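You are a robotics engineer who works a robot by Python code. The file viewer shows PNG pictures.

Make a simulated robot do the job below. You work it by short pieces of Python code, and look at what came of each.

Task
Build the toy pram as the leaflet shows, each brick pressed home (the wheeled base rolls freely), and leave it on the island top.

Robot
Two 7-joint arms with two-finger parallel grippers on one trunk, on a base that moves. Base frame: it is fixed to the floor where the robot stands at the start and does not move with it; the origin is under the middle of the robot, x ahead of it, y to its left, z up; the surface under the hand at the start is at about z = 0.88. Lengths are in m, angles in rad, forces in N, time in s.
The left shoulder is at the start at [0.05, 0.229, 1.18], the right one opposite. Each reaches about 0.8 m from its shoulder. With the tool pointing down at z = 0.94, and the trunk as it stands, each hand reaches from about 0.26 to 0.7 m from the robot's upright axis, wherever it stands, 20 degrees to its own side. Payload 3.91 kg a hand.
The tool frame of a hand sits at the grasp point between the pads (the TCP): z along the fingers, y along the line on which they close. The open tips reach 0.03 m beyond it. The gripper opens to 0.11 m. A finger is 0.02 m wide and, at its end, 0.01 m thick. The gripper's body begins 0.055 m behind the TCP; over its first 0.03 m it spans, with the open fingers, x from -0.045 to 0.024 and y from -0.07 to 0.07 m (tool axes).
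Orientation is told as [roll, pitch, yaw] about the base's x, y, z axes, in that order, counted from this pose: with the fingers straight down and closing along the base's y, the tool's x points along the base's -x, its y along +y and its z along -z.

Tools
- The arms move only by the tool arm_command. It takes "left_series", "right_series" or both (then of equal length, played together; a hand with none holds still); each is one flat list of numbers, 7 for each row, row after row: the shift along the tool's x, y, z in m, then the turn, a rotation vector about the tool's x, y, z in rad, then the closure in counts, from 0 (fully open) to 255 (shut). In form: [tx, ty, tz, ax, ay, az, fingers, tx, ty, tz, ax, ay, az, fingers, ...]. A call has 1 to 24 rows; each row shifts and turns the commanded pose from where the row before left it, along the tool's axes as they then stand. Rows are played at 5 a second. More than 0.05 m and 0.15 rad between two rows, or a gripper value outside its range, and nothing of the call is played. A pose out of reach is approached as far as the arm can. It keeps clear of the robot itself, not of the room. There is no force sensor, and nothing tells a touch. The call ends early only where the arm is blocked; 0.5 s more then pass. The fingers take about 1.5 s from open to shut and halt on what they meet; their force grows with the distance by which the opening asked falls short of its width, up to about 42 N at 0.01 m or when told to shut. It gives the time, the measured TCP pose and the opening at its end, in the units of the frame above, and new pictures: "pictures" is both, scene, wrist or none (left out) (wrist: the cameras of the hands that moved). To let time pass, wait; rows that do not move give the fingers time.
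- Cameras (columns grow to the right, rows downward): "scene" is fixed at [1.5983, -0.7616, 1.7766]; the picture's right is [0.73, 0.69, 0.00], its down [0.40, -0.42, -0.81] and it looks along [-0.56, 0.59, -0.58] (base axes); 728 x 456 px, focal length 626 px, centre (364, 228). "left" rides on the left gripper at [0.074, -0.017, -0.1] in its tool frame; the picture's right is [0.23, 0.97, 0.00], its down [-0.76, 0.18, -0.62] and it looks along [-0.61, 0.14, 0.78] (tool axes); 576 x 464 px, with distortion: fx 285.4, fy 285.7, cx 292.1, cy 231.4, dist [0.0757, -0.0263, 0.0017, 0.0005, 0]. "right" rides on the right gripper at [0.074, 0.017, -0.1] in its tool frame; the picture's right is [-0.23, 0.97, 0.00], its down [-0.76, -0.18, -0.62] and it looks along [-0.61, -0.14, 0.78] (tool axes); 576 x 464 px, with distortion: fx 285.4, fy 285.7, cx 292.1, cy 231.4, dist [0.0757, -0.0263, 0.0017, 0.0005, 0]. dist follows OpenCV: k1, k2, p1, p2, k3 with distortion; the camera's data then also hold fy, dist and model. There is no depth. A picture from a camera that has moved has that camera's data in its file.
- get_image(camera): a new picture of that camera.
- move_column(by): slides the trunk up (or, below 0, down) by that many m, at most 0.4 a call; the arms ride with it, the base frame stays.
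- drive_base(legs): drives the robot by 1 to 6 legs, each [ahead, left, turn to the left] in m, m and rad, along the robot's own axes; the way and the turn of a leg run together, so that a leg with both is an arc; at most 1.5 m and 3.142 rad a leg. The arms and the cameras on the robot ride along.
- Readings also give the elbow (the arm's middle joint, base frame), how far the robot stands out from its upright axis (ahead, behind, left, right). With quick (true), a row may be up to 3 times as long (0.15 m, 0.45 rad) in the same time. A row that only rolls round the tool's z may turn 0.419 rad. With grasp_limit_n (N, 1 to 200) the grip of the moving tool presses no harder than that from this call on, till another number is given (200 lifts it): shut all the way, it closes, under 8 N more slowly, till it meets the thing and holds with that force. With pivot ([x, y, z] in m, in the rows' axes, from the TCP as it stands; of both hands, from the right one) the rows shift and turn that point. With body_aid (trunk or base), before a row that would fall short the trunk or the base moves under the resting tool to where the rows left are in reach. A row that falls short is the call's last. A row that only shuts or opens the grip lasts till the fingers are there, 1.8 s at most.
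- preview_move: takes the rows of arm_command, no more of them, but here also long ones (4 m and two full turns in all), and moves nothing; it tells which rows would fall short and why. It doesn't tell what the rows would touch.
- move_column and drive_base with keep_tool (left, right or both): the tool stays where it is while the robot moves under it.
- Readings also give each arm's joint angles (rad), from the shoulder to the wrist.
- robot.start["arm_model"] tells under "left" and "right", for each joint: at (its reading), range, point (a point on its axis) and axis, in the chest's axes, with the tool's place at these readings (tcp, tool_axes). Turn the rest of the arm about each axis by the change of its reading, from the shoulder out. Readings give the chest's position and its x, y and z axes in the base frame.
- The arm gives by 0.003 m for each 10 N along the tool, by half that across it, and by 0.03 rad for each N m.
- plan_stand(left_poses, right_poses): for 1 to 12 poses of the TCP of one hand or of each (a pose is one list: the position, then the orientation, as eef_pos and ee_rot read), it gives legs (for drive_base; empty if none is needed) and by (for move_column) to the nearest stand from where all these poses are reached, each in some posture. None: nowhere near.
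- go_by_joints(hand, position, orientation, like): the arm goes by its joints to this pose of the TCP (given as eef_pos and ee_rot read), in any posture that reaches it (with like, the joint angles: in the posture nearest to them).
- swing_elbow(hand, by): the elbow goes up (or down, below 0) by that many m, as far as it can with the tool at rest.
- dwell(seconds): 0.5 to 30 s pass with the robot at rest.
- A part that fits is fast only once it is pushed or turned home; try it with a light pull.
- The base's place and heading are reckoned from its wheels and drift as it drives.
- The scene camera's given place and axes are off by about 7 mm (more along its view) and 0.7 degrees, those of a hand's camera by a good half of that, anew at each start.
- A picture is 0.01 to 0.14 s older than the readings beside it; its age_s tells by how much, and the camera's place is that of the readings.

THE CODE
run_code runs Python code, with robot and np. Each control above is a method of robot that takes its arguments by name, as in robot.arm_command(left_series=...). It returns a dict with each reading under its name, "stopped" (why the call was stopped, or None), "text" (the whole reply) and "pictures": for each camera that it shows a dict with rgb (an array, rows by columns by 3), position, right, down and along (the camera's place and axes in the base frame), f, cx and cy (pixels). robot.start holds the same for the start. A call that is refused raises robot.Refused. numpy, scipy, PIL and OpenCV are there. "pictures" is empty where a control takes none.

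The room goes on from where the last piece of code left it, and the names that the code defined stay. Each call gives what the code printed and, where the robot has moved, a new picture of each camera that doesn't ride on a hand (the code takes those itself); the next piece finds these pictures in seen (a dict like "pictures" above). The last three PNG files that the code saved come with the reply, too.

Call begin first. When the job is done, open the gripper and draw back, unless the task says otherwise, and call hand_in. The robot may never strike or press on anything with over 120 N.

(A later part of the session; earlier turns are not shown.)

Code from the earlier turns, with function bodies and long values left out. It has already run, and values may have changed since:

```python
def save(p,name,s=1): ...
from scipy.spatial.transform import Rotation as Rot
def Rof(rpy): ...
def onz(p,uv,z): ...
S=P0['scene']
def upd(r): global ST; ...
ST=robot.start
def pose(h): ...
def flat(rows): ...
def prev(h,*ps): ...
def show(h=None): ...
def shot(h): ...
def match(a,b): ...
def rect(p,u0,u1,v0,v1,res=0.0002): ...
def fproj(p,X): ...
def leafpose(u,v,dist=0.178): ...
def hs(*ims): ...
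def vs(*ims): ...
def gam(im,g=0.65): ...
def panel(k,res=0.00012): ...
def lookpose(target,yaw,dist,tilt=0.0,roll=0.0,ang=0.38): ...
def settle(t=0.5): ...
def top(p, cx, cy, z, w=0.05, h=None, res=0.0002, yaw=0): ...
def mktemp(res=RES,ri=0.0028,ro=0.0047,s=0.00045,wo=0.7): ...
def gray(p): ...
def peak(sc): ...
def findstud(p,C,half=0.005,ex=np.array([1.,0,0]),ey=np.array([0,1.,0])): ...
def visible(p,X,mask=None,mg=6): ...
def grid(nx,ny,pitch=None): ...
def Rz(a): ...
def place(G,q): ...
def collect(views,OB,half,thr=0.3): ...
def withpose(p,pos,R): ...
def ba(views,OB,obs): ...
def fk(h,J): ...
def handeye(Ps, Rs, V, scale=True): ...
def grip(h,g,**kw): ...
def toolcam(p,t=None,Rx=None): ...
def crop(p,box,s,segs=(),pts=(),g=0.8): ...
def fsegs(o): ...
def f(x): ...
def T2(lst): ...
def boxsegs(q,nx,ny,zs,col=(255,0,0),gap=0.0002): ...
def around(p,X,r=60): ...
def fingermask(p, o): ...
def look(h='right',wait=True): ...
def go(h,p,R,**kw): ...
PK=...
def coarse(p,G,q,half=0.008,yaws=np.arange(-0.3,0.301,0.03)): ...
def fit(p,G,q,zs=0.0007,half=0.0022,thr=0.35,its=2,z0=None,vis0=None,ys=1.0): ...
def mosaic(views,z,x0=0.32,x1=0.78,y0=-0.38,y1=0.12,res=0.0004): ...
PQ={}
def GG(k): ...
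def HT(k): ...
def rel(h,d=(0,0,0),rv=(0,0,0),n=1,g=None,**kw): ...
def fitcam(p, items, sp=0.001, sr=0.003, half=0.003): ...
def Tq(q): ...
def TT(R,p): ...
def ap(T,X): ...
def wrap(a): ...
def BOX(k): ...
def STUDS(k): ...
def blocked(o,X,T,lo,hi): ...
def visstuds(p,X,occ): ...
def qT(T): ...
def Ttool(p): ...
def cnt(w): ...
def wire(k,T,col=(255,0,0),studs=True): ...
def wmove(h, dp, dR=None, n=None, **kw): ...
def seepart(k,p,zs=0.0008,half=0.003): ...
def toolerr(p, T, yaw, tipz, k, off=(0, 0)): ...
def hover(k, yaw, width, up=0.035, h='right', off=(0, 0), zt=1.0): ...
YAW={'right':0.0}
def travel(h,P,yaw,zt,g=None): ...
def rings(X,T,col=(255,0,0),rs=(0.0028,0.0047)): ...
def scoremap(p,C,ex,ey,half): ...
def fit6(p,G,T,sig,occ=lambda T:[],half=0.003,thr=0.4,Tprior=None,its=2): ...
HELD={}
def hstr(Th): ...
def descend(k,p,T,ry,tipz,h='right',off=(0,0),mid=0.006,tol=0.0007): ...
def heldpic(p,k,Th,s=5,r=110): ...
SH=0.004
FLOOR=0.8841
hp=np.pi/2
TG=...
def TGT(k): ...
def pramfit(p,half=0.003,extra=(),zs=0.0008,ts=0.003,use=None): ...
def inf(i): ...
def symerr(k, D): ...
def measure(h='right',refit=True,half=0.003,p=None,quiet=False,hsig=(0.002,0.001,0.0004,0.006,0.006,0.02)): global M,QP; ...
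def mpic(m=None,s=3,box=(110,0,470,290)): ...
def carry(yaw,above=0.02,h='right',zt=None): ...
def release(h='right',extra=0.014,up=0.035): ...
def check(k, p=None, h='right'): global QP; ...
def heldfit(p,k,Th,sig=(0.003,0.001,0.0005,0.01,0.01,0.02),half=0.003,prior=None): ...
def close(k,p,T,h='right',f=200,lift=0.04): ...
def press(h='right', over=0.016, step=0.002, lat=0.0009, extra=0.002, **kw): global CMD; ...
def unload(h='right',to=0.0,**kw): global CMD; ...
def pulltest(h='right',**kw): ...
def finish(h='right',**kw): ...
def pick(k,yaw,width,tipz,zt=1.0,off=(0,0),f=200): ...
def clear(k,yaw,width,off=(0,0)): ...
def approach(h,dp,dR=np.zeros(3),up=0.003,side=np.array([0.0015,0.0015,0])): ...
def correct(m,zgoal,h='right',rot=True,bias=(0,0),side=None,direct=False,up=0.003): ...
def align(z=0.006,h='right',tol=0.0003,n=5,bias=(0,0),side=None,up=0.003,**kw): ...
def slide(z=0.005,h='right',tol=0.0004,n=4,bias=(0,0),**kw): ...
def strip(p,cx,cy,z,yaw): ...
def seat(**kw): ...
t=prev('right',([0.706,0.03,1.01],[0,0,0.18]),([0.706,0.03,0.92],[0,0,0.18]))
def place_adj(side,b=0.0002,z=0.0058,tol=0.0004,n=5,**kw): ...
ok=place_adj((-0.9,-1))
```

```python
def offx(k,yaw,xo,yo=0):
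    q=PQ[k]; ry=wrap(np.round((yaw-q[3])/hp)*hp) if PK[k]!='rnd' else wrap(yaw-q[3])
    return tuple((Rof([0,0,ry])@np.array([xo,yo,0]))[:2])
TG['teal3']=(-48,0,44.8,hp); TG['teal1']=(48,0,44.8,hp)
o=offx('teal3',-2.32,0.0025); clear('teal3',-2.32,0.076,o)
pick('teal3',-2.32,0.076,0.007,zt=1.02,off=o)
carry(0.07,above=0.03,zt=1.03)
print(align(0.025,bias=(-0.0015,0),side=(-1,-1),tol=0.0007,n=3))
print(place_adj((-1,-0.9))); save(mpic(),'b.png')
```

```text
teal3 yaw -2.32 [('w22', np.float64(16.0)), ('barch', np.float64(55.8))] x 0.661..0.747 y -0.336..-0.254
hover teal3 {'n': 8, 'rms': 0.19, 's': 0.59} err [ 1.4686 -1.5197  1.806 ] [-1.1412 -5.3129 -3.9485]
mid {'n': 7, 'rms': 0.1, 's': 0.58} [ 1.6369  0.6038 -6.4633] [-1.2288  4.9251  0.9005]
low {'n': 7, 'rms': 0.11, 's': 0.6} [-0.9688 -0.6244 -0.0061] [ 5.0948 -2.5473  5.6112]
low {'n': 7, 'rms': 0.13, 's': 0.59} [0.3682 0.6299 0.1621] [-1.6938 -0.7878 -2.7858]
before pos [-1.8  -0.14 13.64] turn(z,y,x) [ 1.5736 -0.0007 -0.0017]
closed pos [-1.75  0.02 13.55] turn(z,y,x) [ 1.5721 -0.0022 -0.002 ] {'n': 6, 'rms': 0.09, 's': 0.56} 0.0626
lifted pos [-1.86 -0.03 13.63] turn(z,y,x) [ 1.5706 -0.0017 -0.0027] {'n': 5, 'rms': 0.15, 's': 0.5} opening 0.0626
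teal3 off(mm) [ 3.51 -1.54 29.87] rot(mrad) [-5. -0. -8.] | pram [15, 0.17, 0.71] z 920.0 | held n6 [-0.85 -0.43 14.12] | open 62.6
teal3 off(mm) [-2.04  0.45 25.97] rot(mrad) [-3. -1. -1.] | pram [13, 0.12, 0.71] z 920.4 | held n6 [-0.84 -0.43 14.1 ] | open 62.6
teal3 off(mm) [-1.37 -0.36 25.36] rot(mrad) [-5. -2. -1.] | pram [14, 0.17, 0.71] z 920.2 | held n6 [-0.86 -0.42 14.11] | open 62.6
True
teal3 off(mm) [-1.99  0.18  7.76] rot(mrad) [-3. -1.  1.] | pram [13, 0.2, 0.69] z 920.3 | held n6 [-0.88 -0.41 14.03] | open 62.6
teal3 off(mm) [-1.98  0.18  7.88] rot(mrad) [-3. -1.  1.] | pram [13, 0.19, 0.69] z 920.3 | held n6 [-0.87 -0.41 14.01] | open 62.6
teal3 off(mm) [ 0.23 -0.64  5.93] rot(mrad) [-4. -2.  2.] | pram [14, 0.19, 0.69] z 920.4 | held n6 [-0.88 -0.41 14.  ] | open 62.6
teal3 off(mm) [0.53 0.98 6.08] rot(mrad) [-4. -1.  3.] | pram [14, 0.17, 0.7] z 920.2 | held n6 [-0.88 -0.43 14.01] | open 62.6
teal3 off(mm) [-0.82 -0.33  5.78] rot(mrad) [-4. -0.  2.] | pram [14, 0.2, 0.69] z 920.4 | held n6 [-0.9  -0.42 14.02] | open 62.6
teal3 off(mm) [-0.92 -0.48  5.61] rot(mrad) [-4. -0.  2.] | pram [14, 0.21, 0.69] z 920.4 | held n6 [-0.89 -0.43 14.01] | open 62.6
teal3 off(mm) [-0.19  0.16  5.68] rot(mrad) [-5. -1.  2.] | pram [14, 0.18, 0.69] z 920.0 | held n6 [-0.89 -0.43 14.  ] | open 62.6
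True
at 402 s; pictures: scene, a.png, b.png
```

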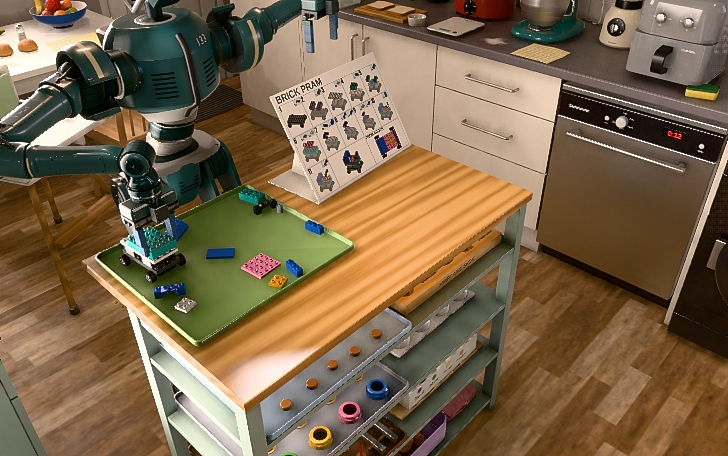

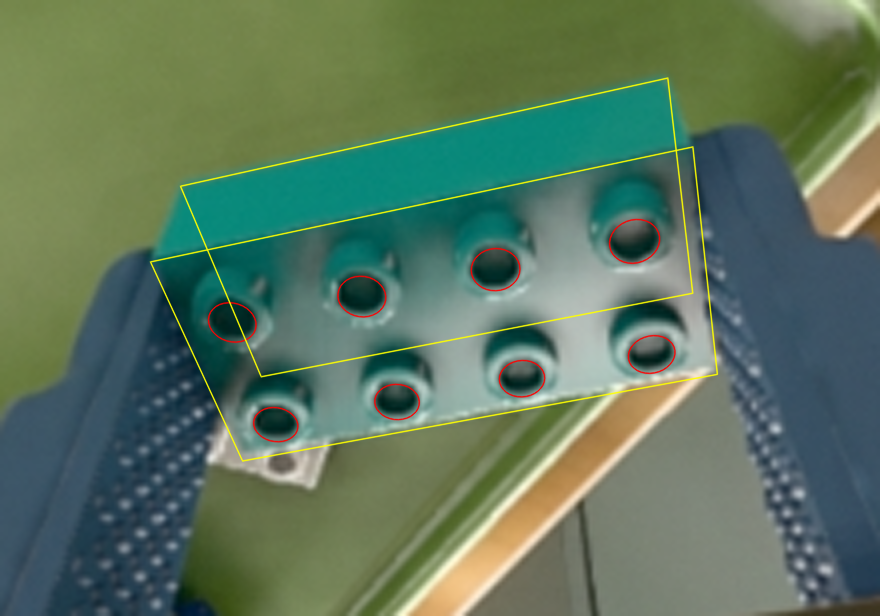

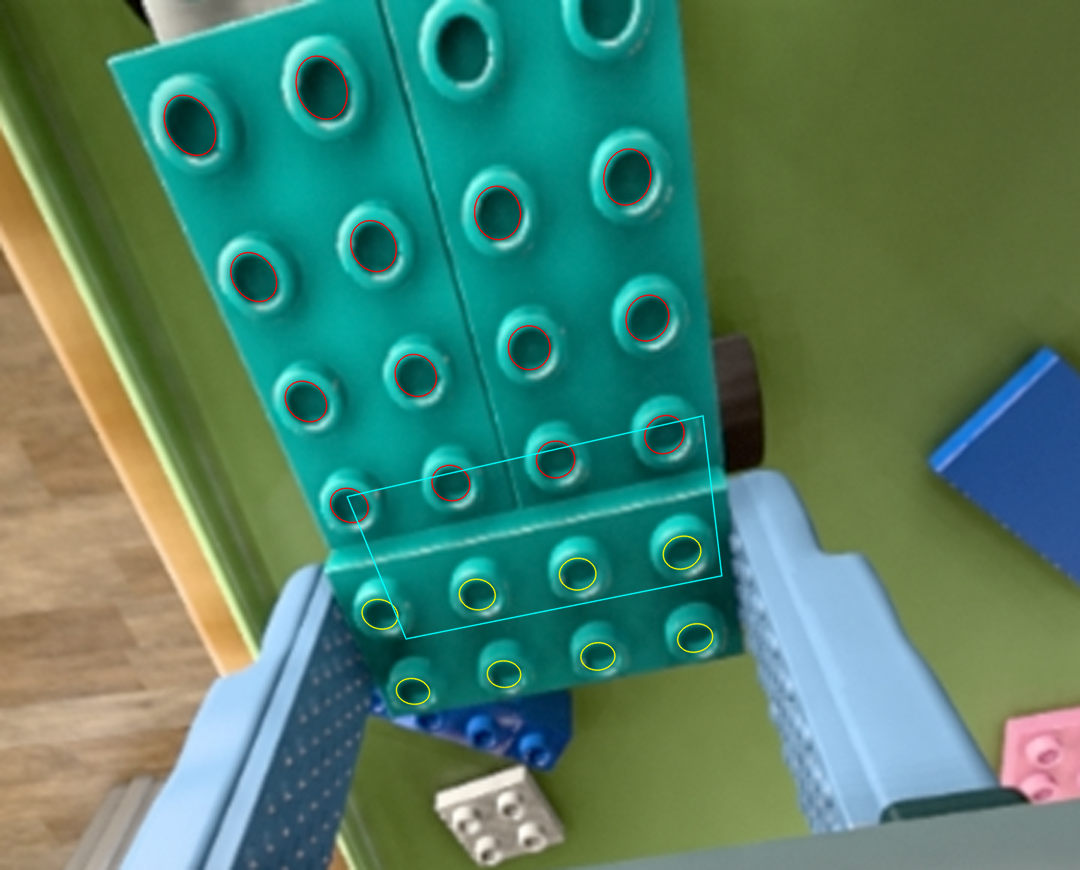

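```python
seat()
```

```text
cmd 2.5 teal3 off(mm) [0.16 0.1  3.72] rot(mrad) [-1.  1. -0.] | pram [14, 0.17, 0.69] z 920.5 | held n6 [-0.93 -0.45 14.05] | open 62.6
cmd 0.5 teal3 off(mm) [0.23 0.06 3.6 ] rot(mrad) [-0.  3. -1.] | pram [14, 0.18, 0.69] z 920.1 | held n6 [-0.89 -0.44 14.  ] | open 62.6
cmd -1.5 teal3 off(mm) [0.21 0.03 3.55] rot(mrad) [-2.  7.  0.] | pram [14, 0.19, 0.69] z 920.0 | held n6 [-0.87 -0.42 13.96] | open 62.6
cmd -3.5 teal3 off(mm) [0.18 0.07 3.15] rot(mrad) [ 0.  8. -1.] | pram [14, 0.18, 0.69] z 920.1 | held n6 [-0.89 -0.43 13.99] | open 62.6
cmd -5.5 teal3 off(mm) [0.18 0.08 2.98] rot(mrad) [-0.  8.  0.] | pram [14, 0.18, 0.69] z 920.1 | held n6 [-0.91 -0.44 14.03] | open 62.6
cmd -7.5 teal3 off(mm) [0.14 0.08 2.79] rot(mrad) [-1. 13. -0.] | pram [14, 0.18, 0.69] z 920.4 | held n6 [-0.92 -0.44 14.02] | open 62.6
cmd -9.5 teal3 off(mm) [0.15 0.03 0.34] rot(mrad) [ 1.  9. -0.] | pram [14, 0.22, 0.68] z 920.4 | held n6 [-0.94 -0.43 13.98] | open 62.6
cmd -11.5 teal3 off(mm) [0.13 0.04 0.29] rot(mrad) [ 0. 10. -0.] | pram [14, 0.22, 0.68] z 920.4 | held n6 [-0.96 -0.44 14.01] | open 62.6
unloaded teal3 off(mm) [0.21 0.07 0.08] rot(mrad) [ 1.  3. -1.] | pram [14, 0.19, 0.67] z 919.4 | held n6 [-0.97 -0.42 14.02] | open 62.6
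pull teal3 off(mm) [ 0.26 -0.05  0.19] rot(mrad) [-3.  3. -1.] | pram [14, 0.2, 0.68] z 921.8 | held n6 [-0.95 -0.43 14.01] | open 62.6
back teal3 off(mm) [ 0.21 -0.01  0.17] rot(mrad) [-2.  4. -1.] | pram [14, 0.2, 0.68] z 920.5 | held n6 [-0.96 -0.43 14.03] | open 62.6
FAST
check teal3 [0.16 0.1  0.08] [ 0.  5. -1.] {'n': 8, 'rms': 0.07, 's': 0.71} pram {'n': 14, 'rms': 0.15, 's': 0.71} [ 0.462  -0.267   0.92   -3.0639]
at 417 s; pictures: scene, b.png
```

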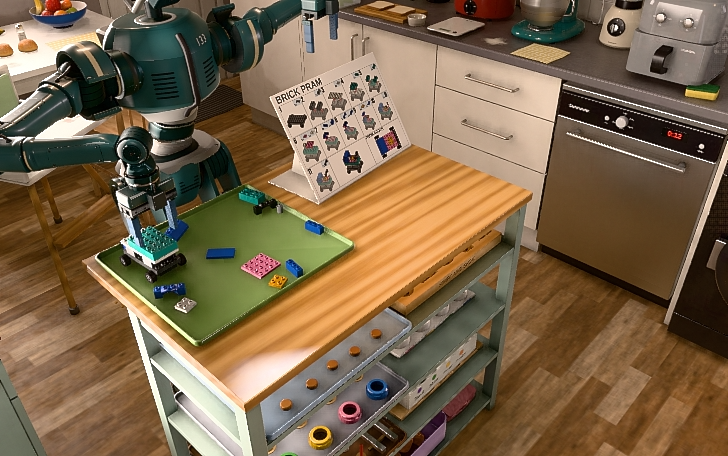

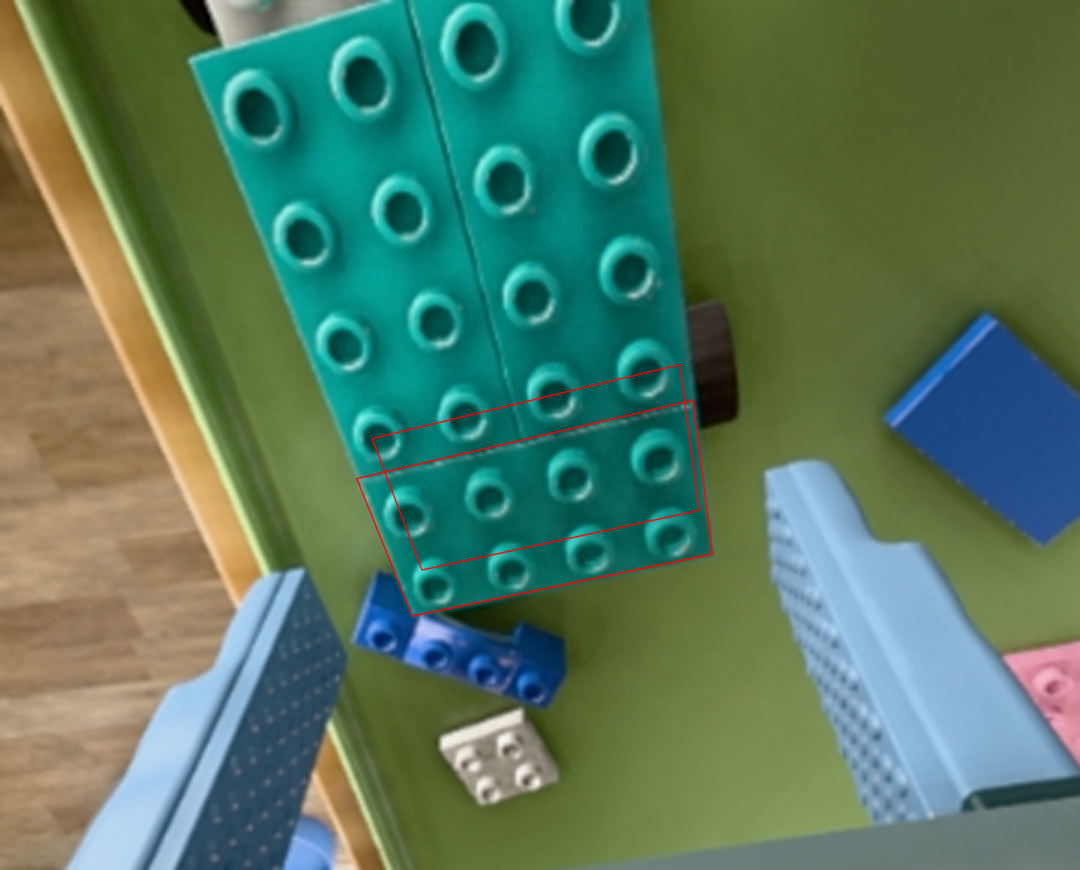

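```python
o=offx('teal1',1.785,0.0025); clear('teal1',1.785,0.076,o)
t=prev('right',([0.44,-0.1,1.02],[0,0,0.5]),([0.404,0.0,1.0],[0,0,1.3]),([0.404,0.061,0.98],[0,0,1.785]),([0.404,0.061,0.92],[0,0,1.785]))
t=prev('right',([0.44,-0.1,1.02],[0,0,-2]),([0.404,-0.05,1.0],[0,0,-4.0]),([0.404,0.061,0.98],[0,0,-4.498]),([0.404,0.061,0.92],[0,0,-4.498]))
```

```text
teal1 yaw 1.79 [('black', np.float64(8.5)), ('rnd2', np.float64(41.9))] x 0.354..0.455 y 0.041..0.081
right hand would fall short: row 3, 4 (row 3: joint 7 at its end (1 is at the shoulder); short by 0.006 m and 0.052 rad; another posture of the arm reaches the last pose; with body_aid the robot looks for a place from which the rows are in reach)
right hand would fall short: row 8 (row 8: the arm would meet the robot's body; short by 0.006 m and 0.0 rad; another posture of the arm reaches the last pose; with body_aid the robot looks for a place from which the rows are in reach)
at 417 s; pictures: scene
```

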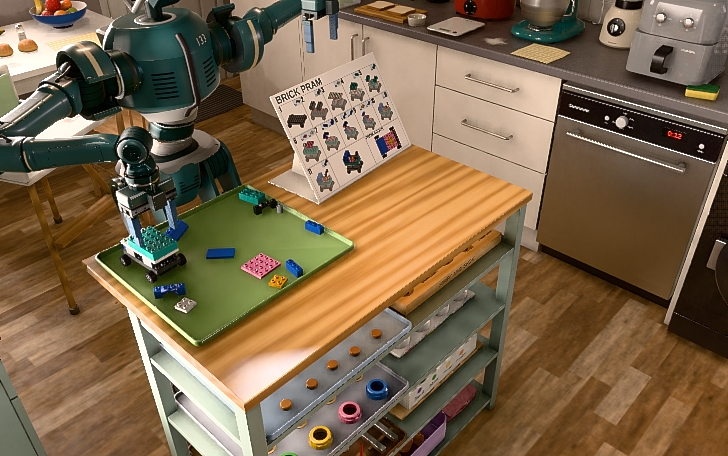

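```python
travel('right',[0.41,-0.01,0.98],-4.498,1.02,g=cnt(0.076)); show('right')
upd(robot.swing_elbow(hand='right',by=0.06)); show('right')
t=prev('right',([0.404,0.061,0.96],[0,0,-4.498]),([0.404,0.061,0.92],[0,0,-4.498]))
```

```text
right [0.4088, -0.0124, 0.9819] [0.001, 0.0, 1.787] open 0.0765 J [2.286, 0.012, -2.386, 2.194, -1.176, 0.602, 3.005] elb [0.4036, -0.1914, 1.4127]
t 426.6 chest [0.1111, 0.0302, 1.2217] base [0.1118, 0.0305, 0.004]
right [0.4084, -0.0128, 0.9817] [0.0, 0.002, 1.787] open 0.0765 J [2.491, -0.237, -2.539, 2.197, -0.607, 0.337, 2.552] elb [0.3559, -0.1145, 1.4492]
t 427.7 chest [0.1111, 0.0304, 1.2212] base [0.1118, 0.0305, 0.004]
right hand would fall short: row 2 (row 2: the arm would meet the robot's body; short by 0.01 m and 0.0 rad; another posture of the arm reaches the last pose; with body_aid the robot looks for a place from which the rows are in reach)
at 428 s; pictures: scene
```

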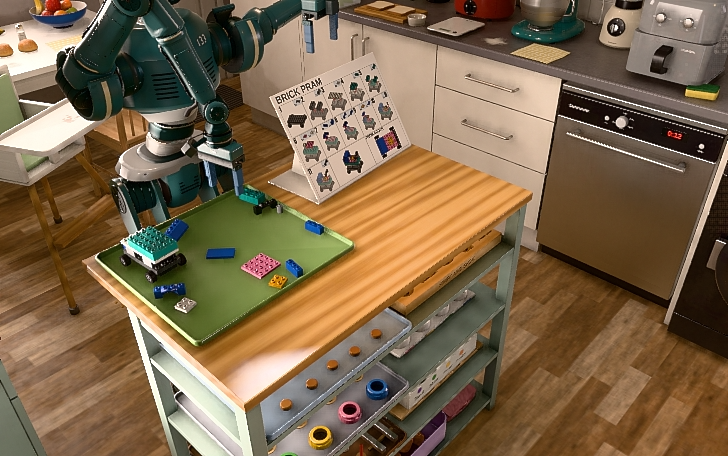

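```python
travel('right',[0.44,-0.06,1.0],-2.5,1.0); upd(robot.swing_elbow(hand='right',by=-0.22)); show('right')
travel('right',[0.42,-0.0,0.99],1.3,1.0); show('right')
upd(robot.swing_elbow(hand='right',by=-0.04)); show('right')
t=prev('right',([0.404,0.061,0.96],[0,0,1.785]),([0.404,0.061,0.92],[0,0,1.785]))
```

```text
right [0.4385, -0.0578, 1.0015] [0.0, -0.003, -2.501] open 0.0765 J [1.337, 0.6, -1.454, 2.199, -1.733, 1.672, 0.939] elb [0.4234, -0.3572, 1.1665]
t 433.2 chest [0.1112, 0.03, 1.2252] base [0.1118, 0.0305, 0.004]
right [0.4178, -0.0008, 0.9926] [0.003, -0.004, 1.303] open 0.0765 J [1.452, 0.393, -1.614, 2.145, -1.709, 1.553, -2.691] elb [0.4538, -0.2997, 1.1899]
t 439.9 chest [0.1111, 0.0298, 1.2251] base [0.1118, 0.0305, 0.004]
right [0.4176, -0.0007, 0.9925] [0.004, -0.003, 1.301] open 0.0765 J [1.307, 0.391, -1.477, 2.147, -1.777, 1.691, -2.714] elb [0.4455, -0.2972, 1.1501]
t 440.9 chest [0.1113, 0.029, 1.2229] base [0.1118, 0.0305, 0.004]
right hand would fall short: row 1 (row 1: joint 7 at its end (1 is at the shoulder); short by 0.006 m and 0.035 rad; another posture of the arm reaches the last pose; with body_aid the robot looks for a place from which the rows are in reach)
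at 441 s; pictures: scene
```

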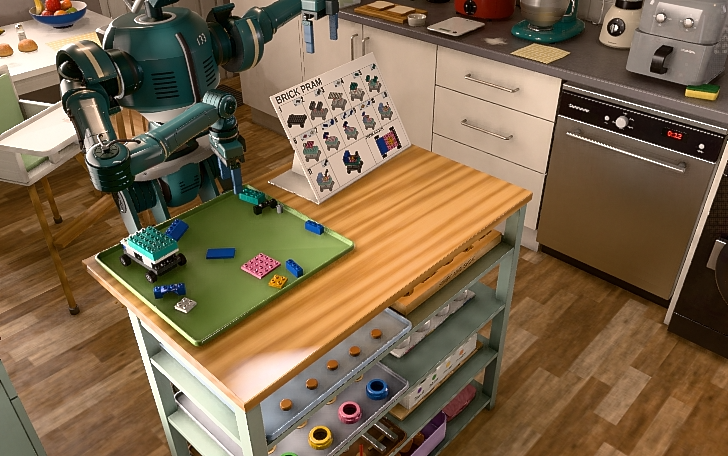

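```python
t=prev('right',([0.4035,0.0595,0.96],[0,0,1.69]),([0.4035,0.0595,0.915],[0,0,1.69]))
if 'every row' in t:
    k='teal1'; o=offx(k,1.785,0.0025); ry=hp-0.095
    travel('right',[0.4045,0.0595,FLOOR+0.065],1.69,0.99,g=cnt(0.077)); p=look(); T,i=seepart(k,p,half=0.005); PQ[k]=qT(T); print(inf(i),toolerr(p,T,ry,0.035,k,o)); show('right')
    save(crop(p,(110,0,470,290),3,wire(k,T)),'a.png')
```

```text
every row is in reach
{'n': 8, 'rms': 0.24, 's': 0.62} (array([0.001 , 0.0015, 0.0003]), array([0.0041, 0.0014, 0.0059]))
right [0.4027, 0.0599, 0.9515] [-0.002, 0.003, 1.687] open 0.0765 J [1.306, 0.183, -1.618, 2.002, -1.848, 1.599, -3.005] elb [0.4593, -0.2369, 1.1419]
t 442.9 chest [0.1114, 0.0307, 1.2207] base [0.1118, 0.0305, 0.004]
at 443 s; pictures: scene, a.png
```

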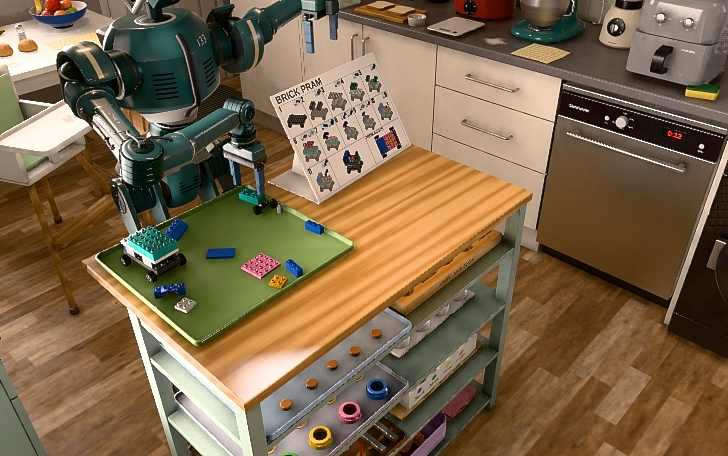

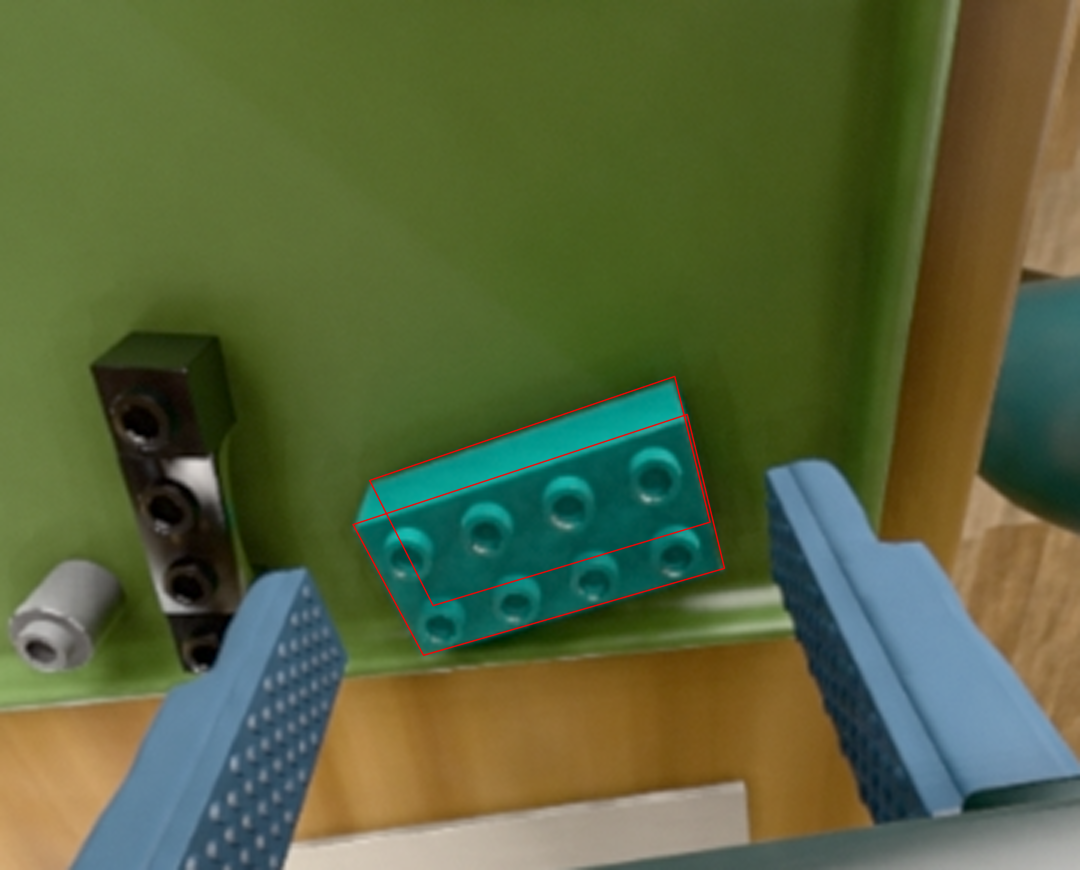

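```python
ry=hp-0.125
p,T=descend(k,p,T,ry,0.007,off=o); p,Th=close(k,p,T); save(heldpic(p,k,Th,4),'a.png')
wmove('right',[0.02,-0.08,0.02])
carry(-3.07,above=0.03,zt=1.03); show('right')
print(align(0.025,bias=(0.0015,0),side=(1,-1),tol=0.0007,n=3))
print(place_adj((1,-0.9))); save(mpic(),'b.png')
```

```text
mid {'n': 8, 'rms': 0.26, 's': 0.62} [ 0.3646  0.0949 -6.3372] [-1.7582  3.2679 -3.6694]
low {'n': 8, 'rms': 0.2, 's': 0.61} [ 0.1538 -0.1263  0.7689] [-2.8416  2.7537  2.0934]
low {'n': 8, 'rms': 0.23, 's': 0.6} [-0.0347 -0.0899  0.312 ] [ 3.212  -2.8567 -0.4925]
before pos [-2.43  0.31 13.48] turn(z,y,x) [-1.6953 -0.0029  0.0031]
closed pos [-2.11  0.64 13.72] turn(z,y,x) [-1.6905 -0.0063  0.005 ] {'n': 7, 'rms': 0.23, 's': 0.61} 0.0648
lifted pos [-2.52  0.53 14.22] turn(z,y,x) [-1.6875 -0.0009  0.0051] {'n': 6, 'rms': 0.21, 's': 0.54} opening 0.0648
FELL SHORT [ 0.0387  0.3881 -0.0417] time: 455.6
left_eef_pos: [0.3789, 0.3678, 1.2478]
left_ee_rot: [-0.001, 0.002, 0.27]
left_opening: 0.11
left_joint angles: [2.937, 1.363, -2.229, 2.169, -0.956, 1.995, -2.018]
left_elbow: [0.188, 0.5592, 1.304]
right_eef_pos: [0.4539, 0.1178, 0.9691]
right_ee_rot: [0.0, -0.004, -0.362]
right_openin
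right [0.4539, 0.1178, 0.9691] [0.0, -0.004, -0.362] open 0.0646 J [1.707, -0.051, -1.916, 1.682, -1.471, 1.21, -1.087] elb [0.4679, -0.1633, 1.2657]
t 455.6 chest [0.1099, 0.0297, 1.2284] base [0.1118, 0.0305, 0.004]
teal1 off(mm) [ -73.89 -382.79  -10.97] rot(mrad) [   4.    4. -320.] | pram [0, 9, 0] z 920.1 | held n6 [-2.94  0.26 14.39] | open 64.6
too few pram studs
False
teal1 off(mm) [ -74.63 -381.84    7.92] rot(mrad) [   4.    5. -322.] | pram [0, 9, 0] z 920.1 | held n6 [-2.96  0.26 14.41] | open 64.6
teal1 off(mm) [ -74.6  -381.95    7.82] rot(mrad) [   4.    5. -321.] | pram [0, 9, 0] z 920.1 | held n6 [-2.96  0.26 14.41] | open 64.6
too few pram studs
False
at 458 s; pictures: scene, a.png, b.png
```

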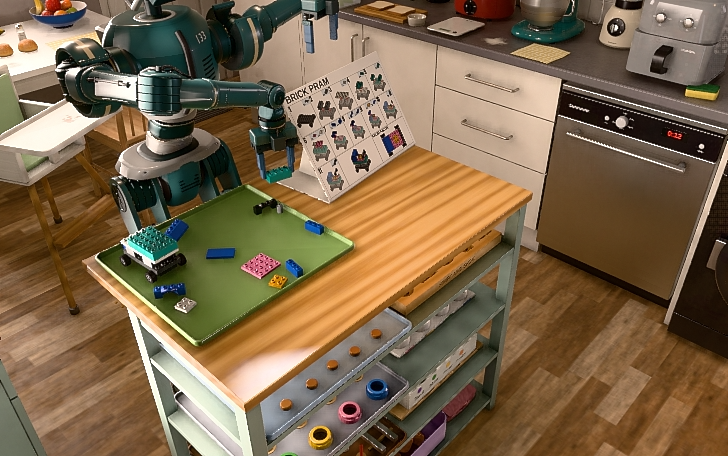

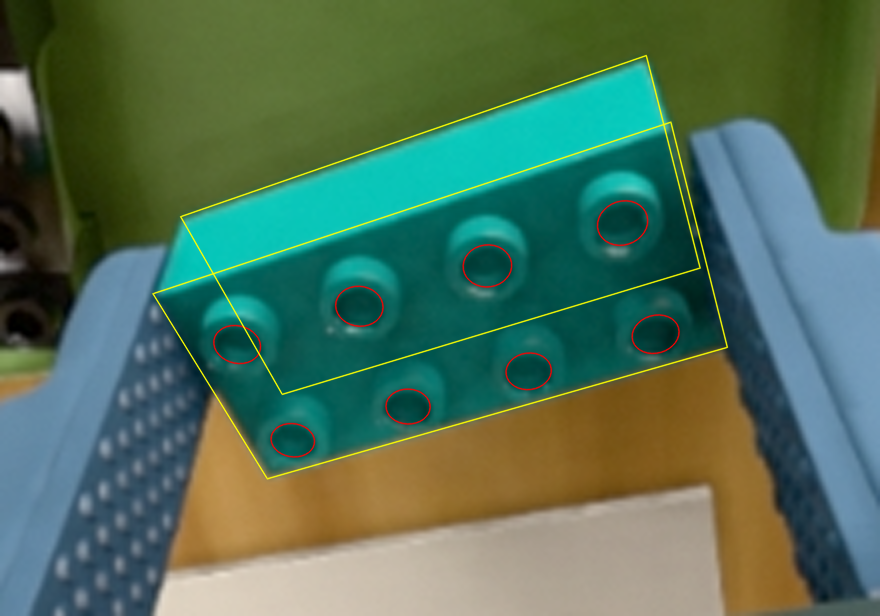

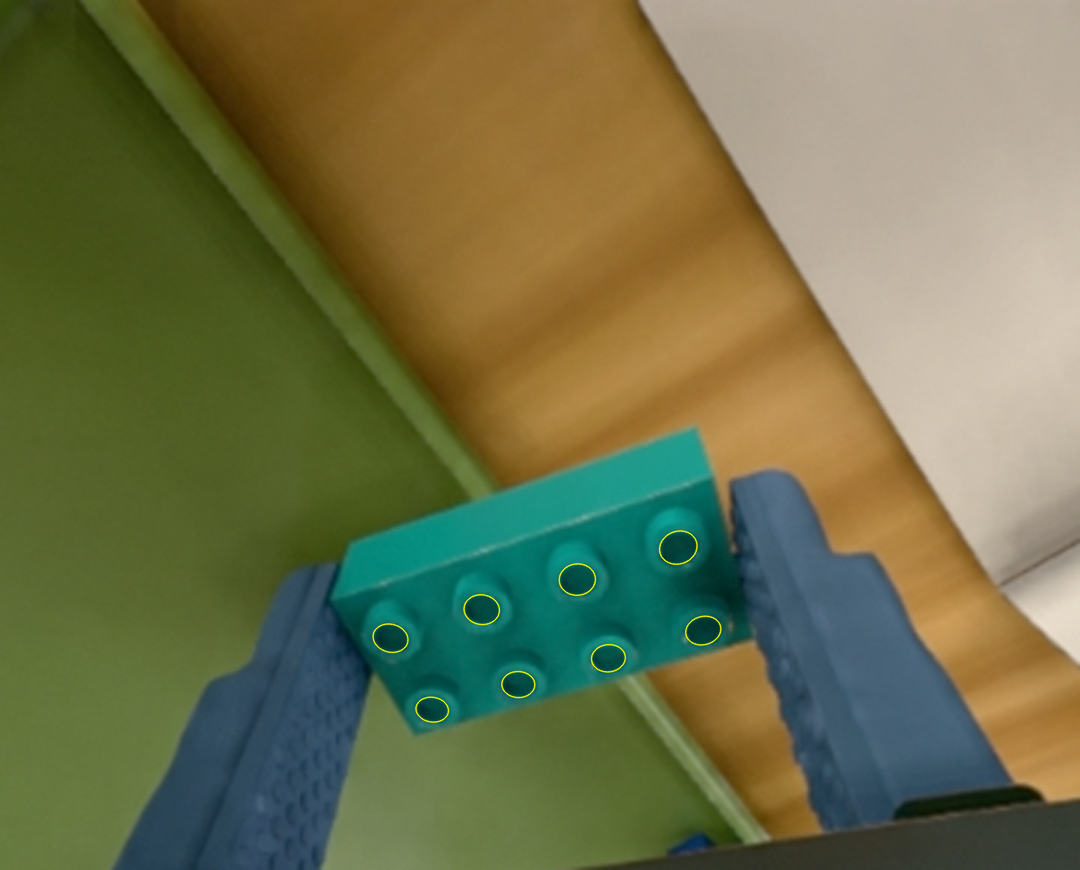

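```python
class Off(Exception): pass
def play(h,rows,slack=0.012,**kw):
    for i in range(0,len(rows),24):
        b=rows[i:i+24]; P,R=pose(h)
        for w in b: P=P+R@np.array(w[:3]); R=R@Rot.from_rotvec(w[3:6]).as_matrix()
        r=upd(robot.arm_command(**{h+'_series':flat(b)},**kw)); P1,R1=pose(h)
        extra=[l for l in r['text'].split('\n') if not any(l.startswith(s) for s in('time','left_','right_','trunk travel','robot x','stands out','chest'))]
        if extra: print('NOTE',extra)
        e=np.linalg.norm(P1-P); a=Rot.from_matrix(R1@R.T).magnitude()
        if r['stopped'] or any('short' in l for l in extra) or (e>slack and not kw.get('free')) or a>0.05:
            raise Off('stopped=%s off by %.4f m %.3f rad'%(r['stopped'],e,a))
    return r
print(ST['text'])
S1=robot.get_image(camera='scene')['pictures']['scene']
t=prev('right',([0.45,0.0,0.99],[0,0,-0.362]))
wmove('right',[0,-0.12,0.0],step=0.015); settle(1.0); show('right'); YAW['right']=-0.362
S2=robot.get_image(camera='scene')['pictures']['scene']
save(hs(*[crop(s,(235,35,435,225),3.5) for s in (S,S2)]),'a.png')
```

```text
time: 458.3
left_eef_pos: [0.3788, 0.3677, 1.2479]
left_ee_rot: [-0.001, 0.002, 0.27]
left_opening: 0.11
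left_joint angles: [2.937, 1.363, -2.229, 2.169, -0.956, 1.995, -2.018]
left_elbow: [0.188, 0.5592, 1.304]
right_eef_pos: [0.4541, 0.1166, 0.9884]
right_ee_rot: [0.0, -0.004, -0.362]
right_opening: 0.0646
right_joint angles: [1.738, -0.04, -1.883, 1.695, -1.44, 1.239, -1.094]
right_elbow: [0.468, -0.1676, 1.2742]
trunk travel left (down, up): [-0.446, 0.057]
robot x, y, heading: [0.1118, 0.0305, 0.004]
stands out: [0.411, 0.295, 0.596, 0.295]
chest position: [0.1099, 0.0296, 1.2284]
chest axes: [[1.0, -0.0002, 0.0], [0.0002, 1.0, 0.0], [0.0, 0.0, 1.0]]
every row is in reach
NOTE ["right joints allow a turn about the tool's z of: [4.189, -1.745]"]
right [0.454, -0.0028, 0.9907] [-0.006, -0.003, -0.36] open 0.0646 J [1.799, 0.323, -1.967, 2.023, -1.506, 1.196, -1.138] elb [0.4526, -0.2821, 1.2906]
t 461.4 chest [0.1099, 0.0296, 1.2285] base [0.1118, 0.0305, 0.004]
at 461 s; pictures: scene, a.png
```

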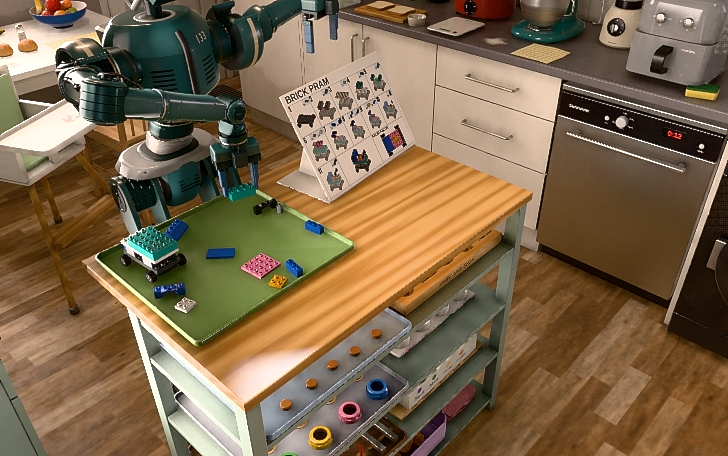

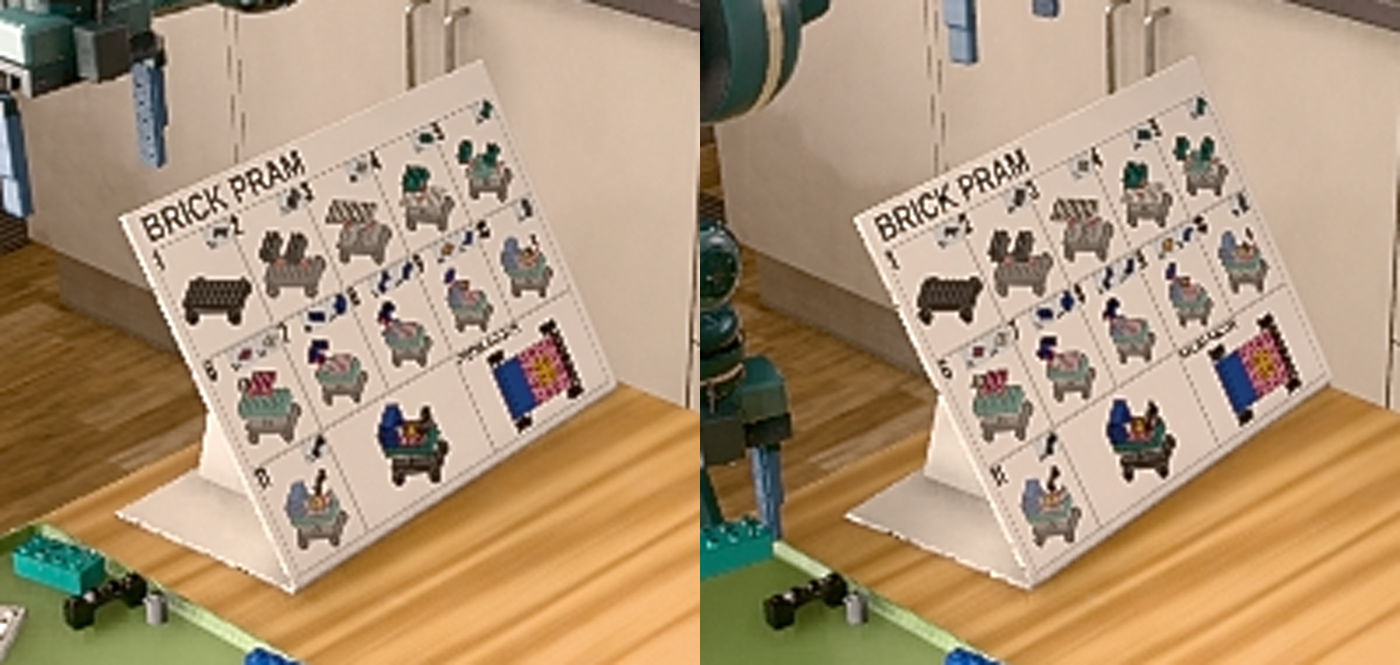

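```python
def px(u,v,o=0): return np.array([(u-o+0.5)/3.5-0.5+235,(v+0.5)/3.5-0.5+35])
b4=onz(S,[px(116,515),px(293,592),px(618,383)],0.88); af=onz(S2,[px(845,516,700),px(1031,589,700),px(1330,383,700)],0.88)
print(b4,af,(af-b4)*1e3,sep='\n')
print('turn',np.degrees(np.arctan2(*(af[2]-af[1])[1::-1])-np.arctan2(*(b4[2]-b4[1])[1::-1])))
```

```text
[[0.3897 0.1341 0.88  ]
 [0.5718 0.1537 0.88  ]
 [0.5356 0.5753 0.88  ]]
[[0.4075 0.1488 0.88  ]
 [0.5895 0.176  0.88  ]
 [0.5432 0.5825 0.88  ]]
[[17.7821 14.6793  0.    ]
 [17.6937 22.3039  0.    ]
 [ 7.5934  7.1575  0.    ]]
turn 1.5905982255916429
at 461 s; pictures: none, as the robot has not moved
```

```python
_play=play
def play(h,rows,slack=0.012,**kw):
    for i in range(0,len(rows),24):
        b=rows[i:i+24]; P,R=pose(h)
        for w in b: P=P+R@np.array(w[:3]); R=R@Rot.from_rotvec(w[3:6]).as_matrix()
        r=upd(robot.arm_command(**{h+'_series':flat(b)},**kw)); P1,R1=pose(h)
        extra=[l for l in r['text'].split('\n') if 'allow a turn' not in l and not any(l.startswith(s) for s in('time','left_','right_','trunk travel','robot x','stands out','chest'))]
        if extra: print('NOTE',extra)
        e=np.linalg.norm(P1-P); a=Rot.from_matrix(R1@R.T).magnitude()
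        if r['stopped'] or any('short' in l for l in extra) or e>slack or a>0.05:
            raise Off('stopped=%s off by %.4f m %.3f rad'%(r['stopped'],e,a))
    return r
def putdown(x,y,yaw,h='right',zt=1.0,floor=None,extra=0.012):
    k,Th=HELD[h]; floor=floor or FLOOR
    P=np.array([x,y,floor+HT(k)+SH])-Rof([0,0,yaw])@Th[:3,3]
    travel(h,P+[0,0,0.008],yaw,zt); p=look(h)
    wmove(h,[0,0,P[2]-p['tcp'][2]-0.001],step=0.002); p=look(h); PQ[k]=qT(Ttool(p)@Th); PQ[k][2]=floor+HT(k)+SH
    release(h,extra=extra); p=look(h)
    if k!='tile':
        T,i=seepart(k,p,half=0.004); print('put',k,qT(T),inf(i)); PQ[k]=qT(T)
    return p
p=look(); Th,i=heldfit(p,'teal1',HELD['right'][1]); print(hstr(Th),inf(i)); HELD['right']=('teal1',Th)
putdown(0.50,-0.04,-0.36)
o=offx('teal1',-0.24,0.002); clear('teal1',-0.24,0.08,o)
pick('teal1',-0.24,0.08,0.007,zt=0.95,off=o)
```

```text
pos [-2.84  0.31 14.22] turn(z,y,x) [-1.689   0.0026  0.0038] {'n': 6, 'rms': 0.13, 's': 0.57}
put teal1 [ 0.5003 -0.039   0.9086 -1.8229] {'n': 8, 'rms': 0.09, 's': 0.65}
teal1 yaw -0.25 [('black', np.float64(28.7)), ('rnd2', np.float64(51.0))] x 0.476..0.521 y -0.091..0.014
hover teal1 {'n': 8, 'rms': 0.11, 's': 0.66} err [ 1.0665 -0.3883  0.786 ] [-4.1026 -2.7656  3.2236]
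mid {'n': 8, 'rms': 0.1, 's': 0.65} [-0.2909 -0.7185 -6.0781] [ 2.3596 -1.3923  2.1688]
low {'n': 8, 'rms': 0.14, 's': 0.67} [ 0.4433 -0.0945  0.139 ] [ 1.2804 -0.6962  2.0122]
before pos [-2.46  0.04 13.66] turn(z,y,x) [-1.5728 -0.0004 -0.0014]
closed pos [-2.51 -0.06 13.67] turn(z,y,x) [-1.5762 -0.0012 -0.0034] {'n': 7, 'rms': 0.2, 's': 0.63} 0.0624
lifted pos [-2.51 -0.09 13.75] turn(z,y,x) [-1.5791 -0.0002 -0.0017] {'n': 7, 'rms': 0.16, 's': 0.58} opening 0.0624
at 476 s; pictures: scene, a.png
```

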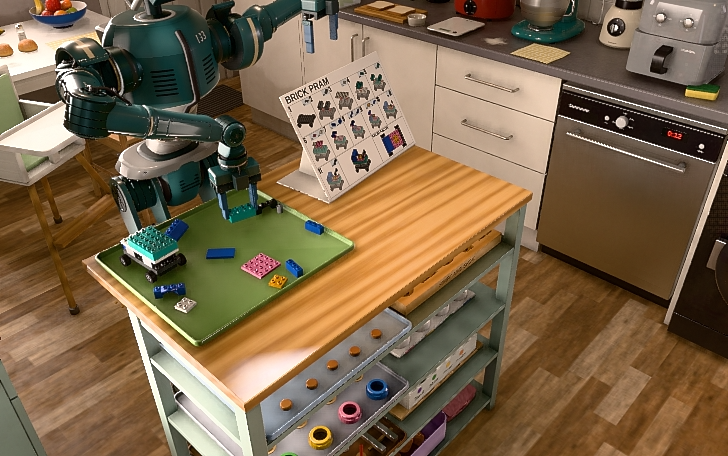

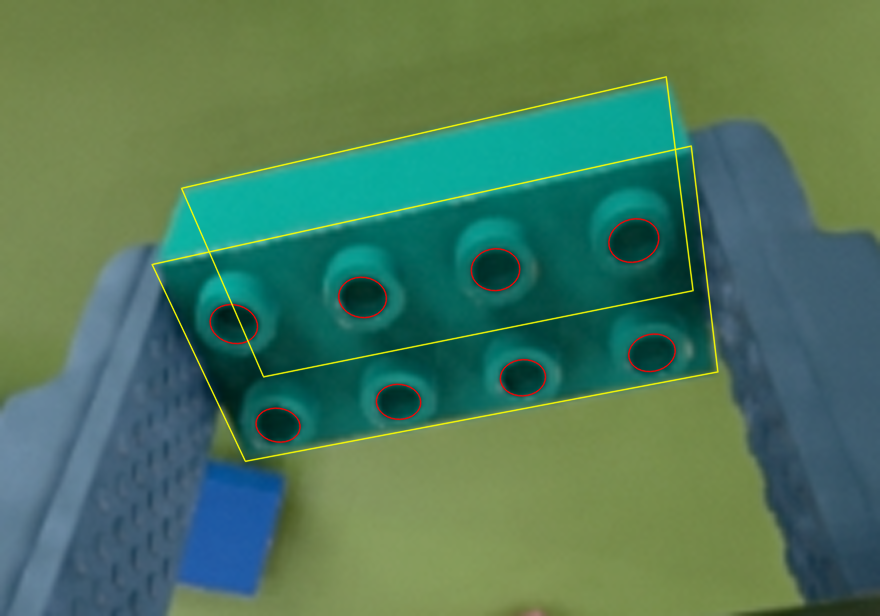

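```python
carry(-3.07,above=0.03,zt=1.03); show('right')
ok=align(0.025,bias=(0.0015,0),side=(1,-1),tol=0.0007,n=3); print(ok)
if M['i']['n']>5 and M['d'][0]>0.0005:
    ok=place_adj((1,-0.9)); print(ok); save(mpic(),'a.png')
    if np.hypot(*M['d'][:2])<0.0006: seat()
```

```text
right [0.414, -0.2697, 1.0091] [-0.003, -0.001, -3.071] open 0.0624 J [2.047, 1.396, -2.183, 2.377, -1.614, 1.412, 0.888] elb [0.2307, -0.5022, 1.2496]
t 482.6 chest [0.1113, 0.0297, 1.224] base [0.1117, 0.0305, 0.004]
teal1 off(mm) [ 0.68 -1.58 29.71] rot(mrad) [ 2. -1. -3.] | pram [14, 0.12, 0.67] z 919.6 | held n7 [-3.23  0.25 14.09] | open 62.4
teal1 off(mm) [ 1.7   0.49 24.87] rot(mrad) [ 2. -2. -4.] | pram [14, 0.13, 0.67] z 920.3 | held n7 [-3.23  0.25 14.1 ] | open 62.4
True
teal1 off(mm) [1.43 0.47 9.16] rot(mrad) [ 3.  0. -5.] | pram [14, 0.15, 0.71] z 919.5 | held n7 [-3.2   0.25 14.12] | open 62.4
teal1 off(mm) [1.42 0.45 9.18] rot(mrad) [ 3.  0. -5.] | pram [14, 0.15, 0.71] z 919.6 | held n7 [-3.21  0.25 14.13] | open 62.4
teal1 off(mm) [0.42 0.41 5.78] rot(mrad) [ 4.  1. -3.] | pram [15, 0.16, 0.71] z 920.3 | held n7 [-3.19  0.26 14.11] | open 62.4
teal1 off(mm) [-0.15 -0.12  6.18] rot(mrad) [ 3.  1. -4.] | pram [15, 0.17, 0.71] z 920.3 | held n7 [-3.19  0.25 14.09] | open 62.4
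True
cmd 2.5 teal1 off(mm) [-0.09  0.04  3.3 ] rot(mrad) [4. 4. 0.] | pram [15, 0.17, 0.7] z 920.0 | held n7 [-3.19  0.26 14.09] | open 62.4
cmd 0.5 teal1 off(mm) [-0.09  0.03  3.24] rot(mrad) [4. 5. 1.] | pram [15, 0.17, 0.7] z 921.3 | held n7 [-3.2   0.27 14.07] | open 62.4
cmd -1.5 teal1 off(mm) [-0.06  0.04  3.07] rot(mrad) [4. 6. 2.] | pram [15, 0.16, 0.7] z 920.9 | held n7 [-3.2   0.26 14.06] | open 62.4
cmd -3.5 teal1 off(mm) [-0.06  0.06  2.88] rot(mrad) [6. 8. 1.] | pram [15, 0.16, 0.7] z 920.8 | held n7 [-3.21  0.26 14.09] | open 62.4
cmd -5.5 teal1 off(mm) [-0.03  0.03  2.67] rot(mrad) [6. 8. 0.] | pram [15, 0.15, 0.7] z 920.8 | held n7 [-3.22  0.26 14.1 ] | open 62.4
cmd -7.5 teal1 off(mm) [0.02 0.04 0.57] rot(mrad) [6. 6. 1.] | pram [15, 0.15, 0.69] z 921.0 | held n7 [-3.23  0.27 14.07] | open 62.4
cmd -9.5 teal1 off(mm) [ 0.02 -0.01 -0.12] rot(mrad) [5. 5. 0.] | pram [15, 0.14, 0.69] z 920.7 | held n7 [-3.25  0.26 14.11] | open 62.4
unloaded teal1 off(mm) [-0.03  0.04 -0.07] rot(mrad) [ 6.  5. -0.] | pram [15, 0.14, 0.68] z 920.6 | held n7 [-3.21  0.26 14.09] | open 62.4
pull teal1 off(mm) [ 0.09 -0.02  0.16] rot(mrad) [ 3. -1.  1.] | pram [15, 0.17, 0.69] z 921.3 | held n7 [-3.2   0.26 14.08] | open 62.4
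back teal1 off(mm) [-0.05  0.03 -0.14] rot(mrad) [ 6.  6. -0.] | pram [15, 0.14, 0.69] z 919.8 | held n7 [-3.21  0.26 14.09] | open 62.4
FAST
check teal1 [ 0.12 -0.11 -0.24] [ 8. -4.  0.] {'n': 8, 'rms': 0.06, 's': 0.68} pram {'n': 15, 'rms': 0.12, 's': 0.7} [ 0.4621 -0.2668  0.9202 -3.0661]
at 505 s; pictures: scene, a.png, b.png
```

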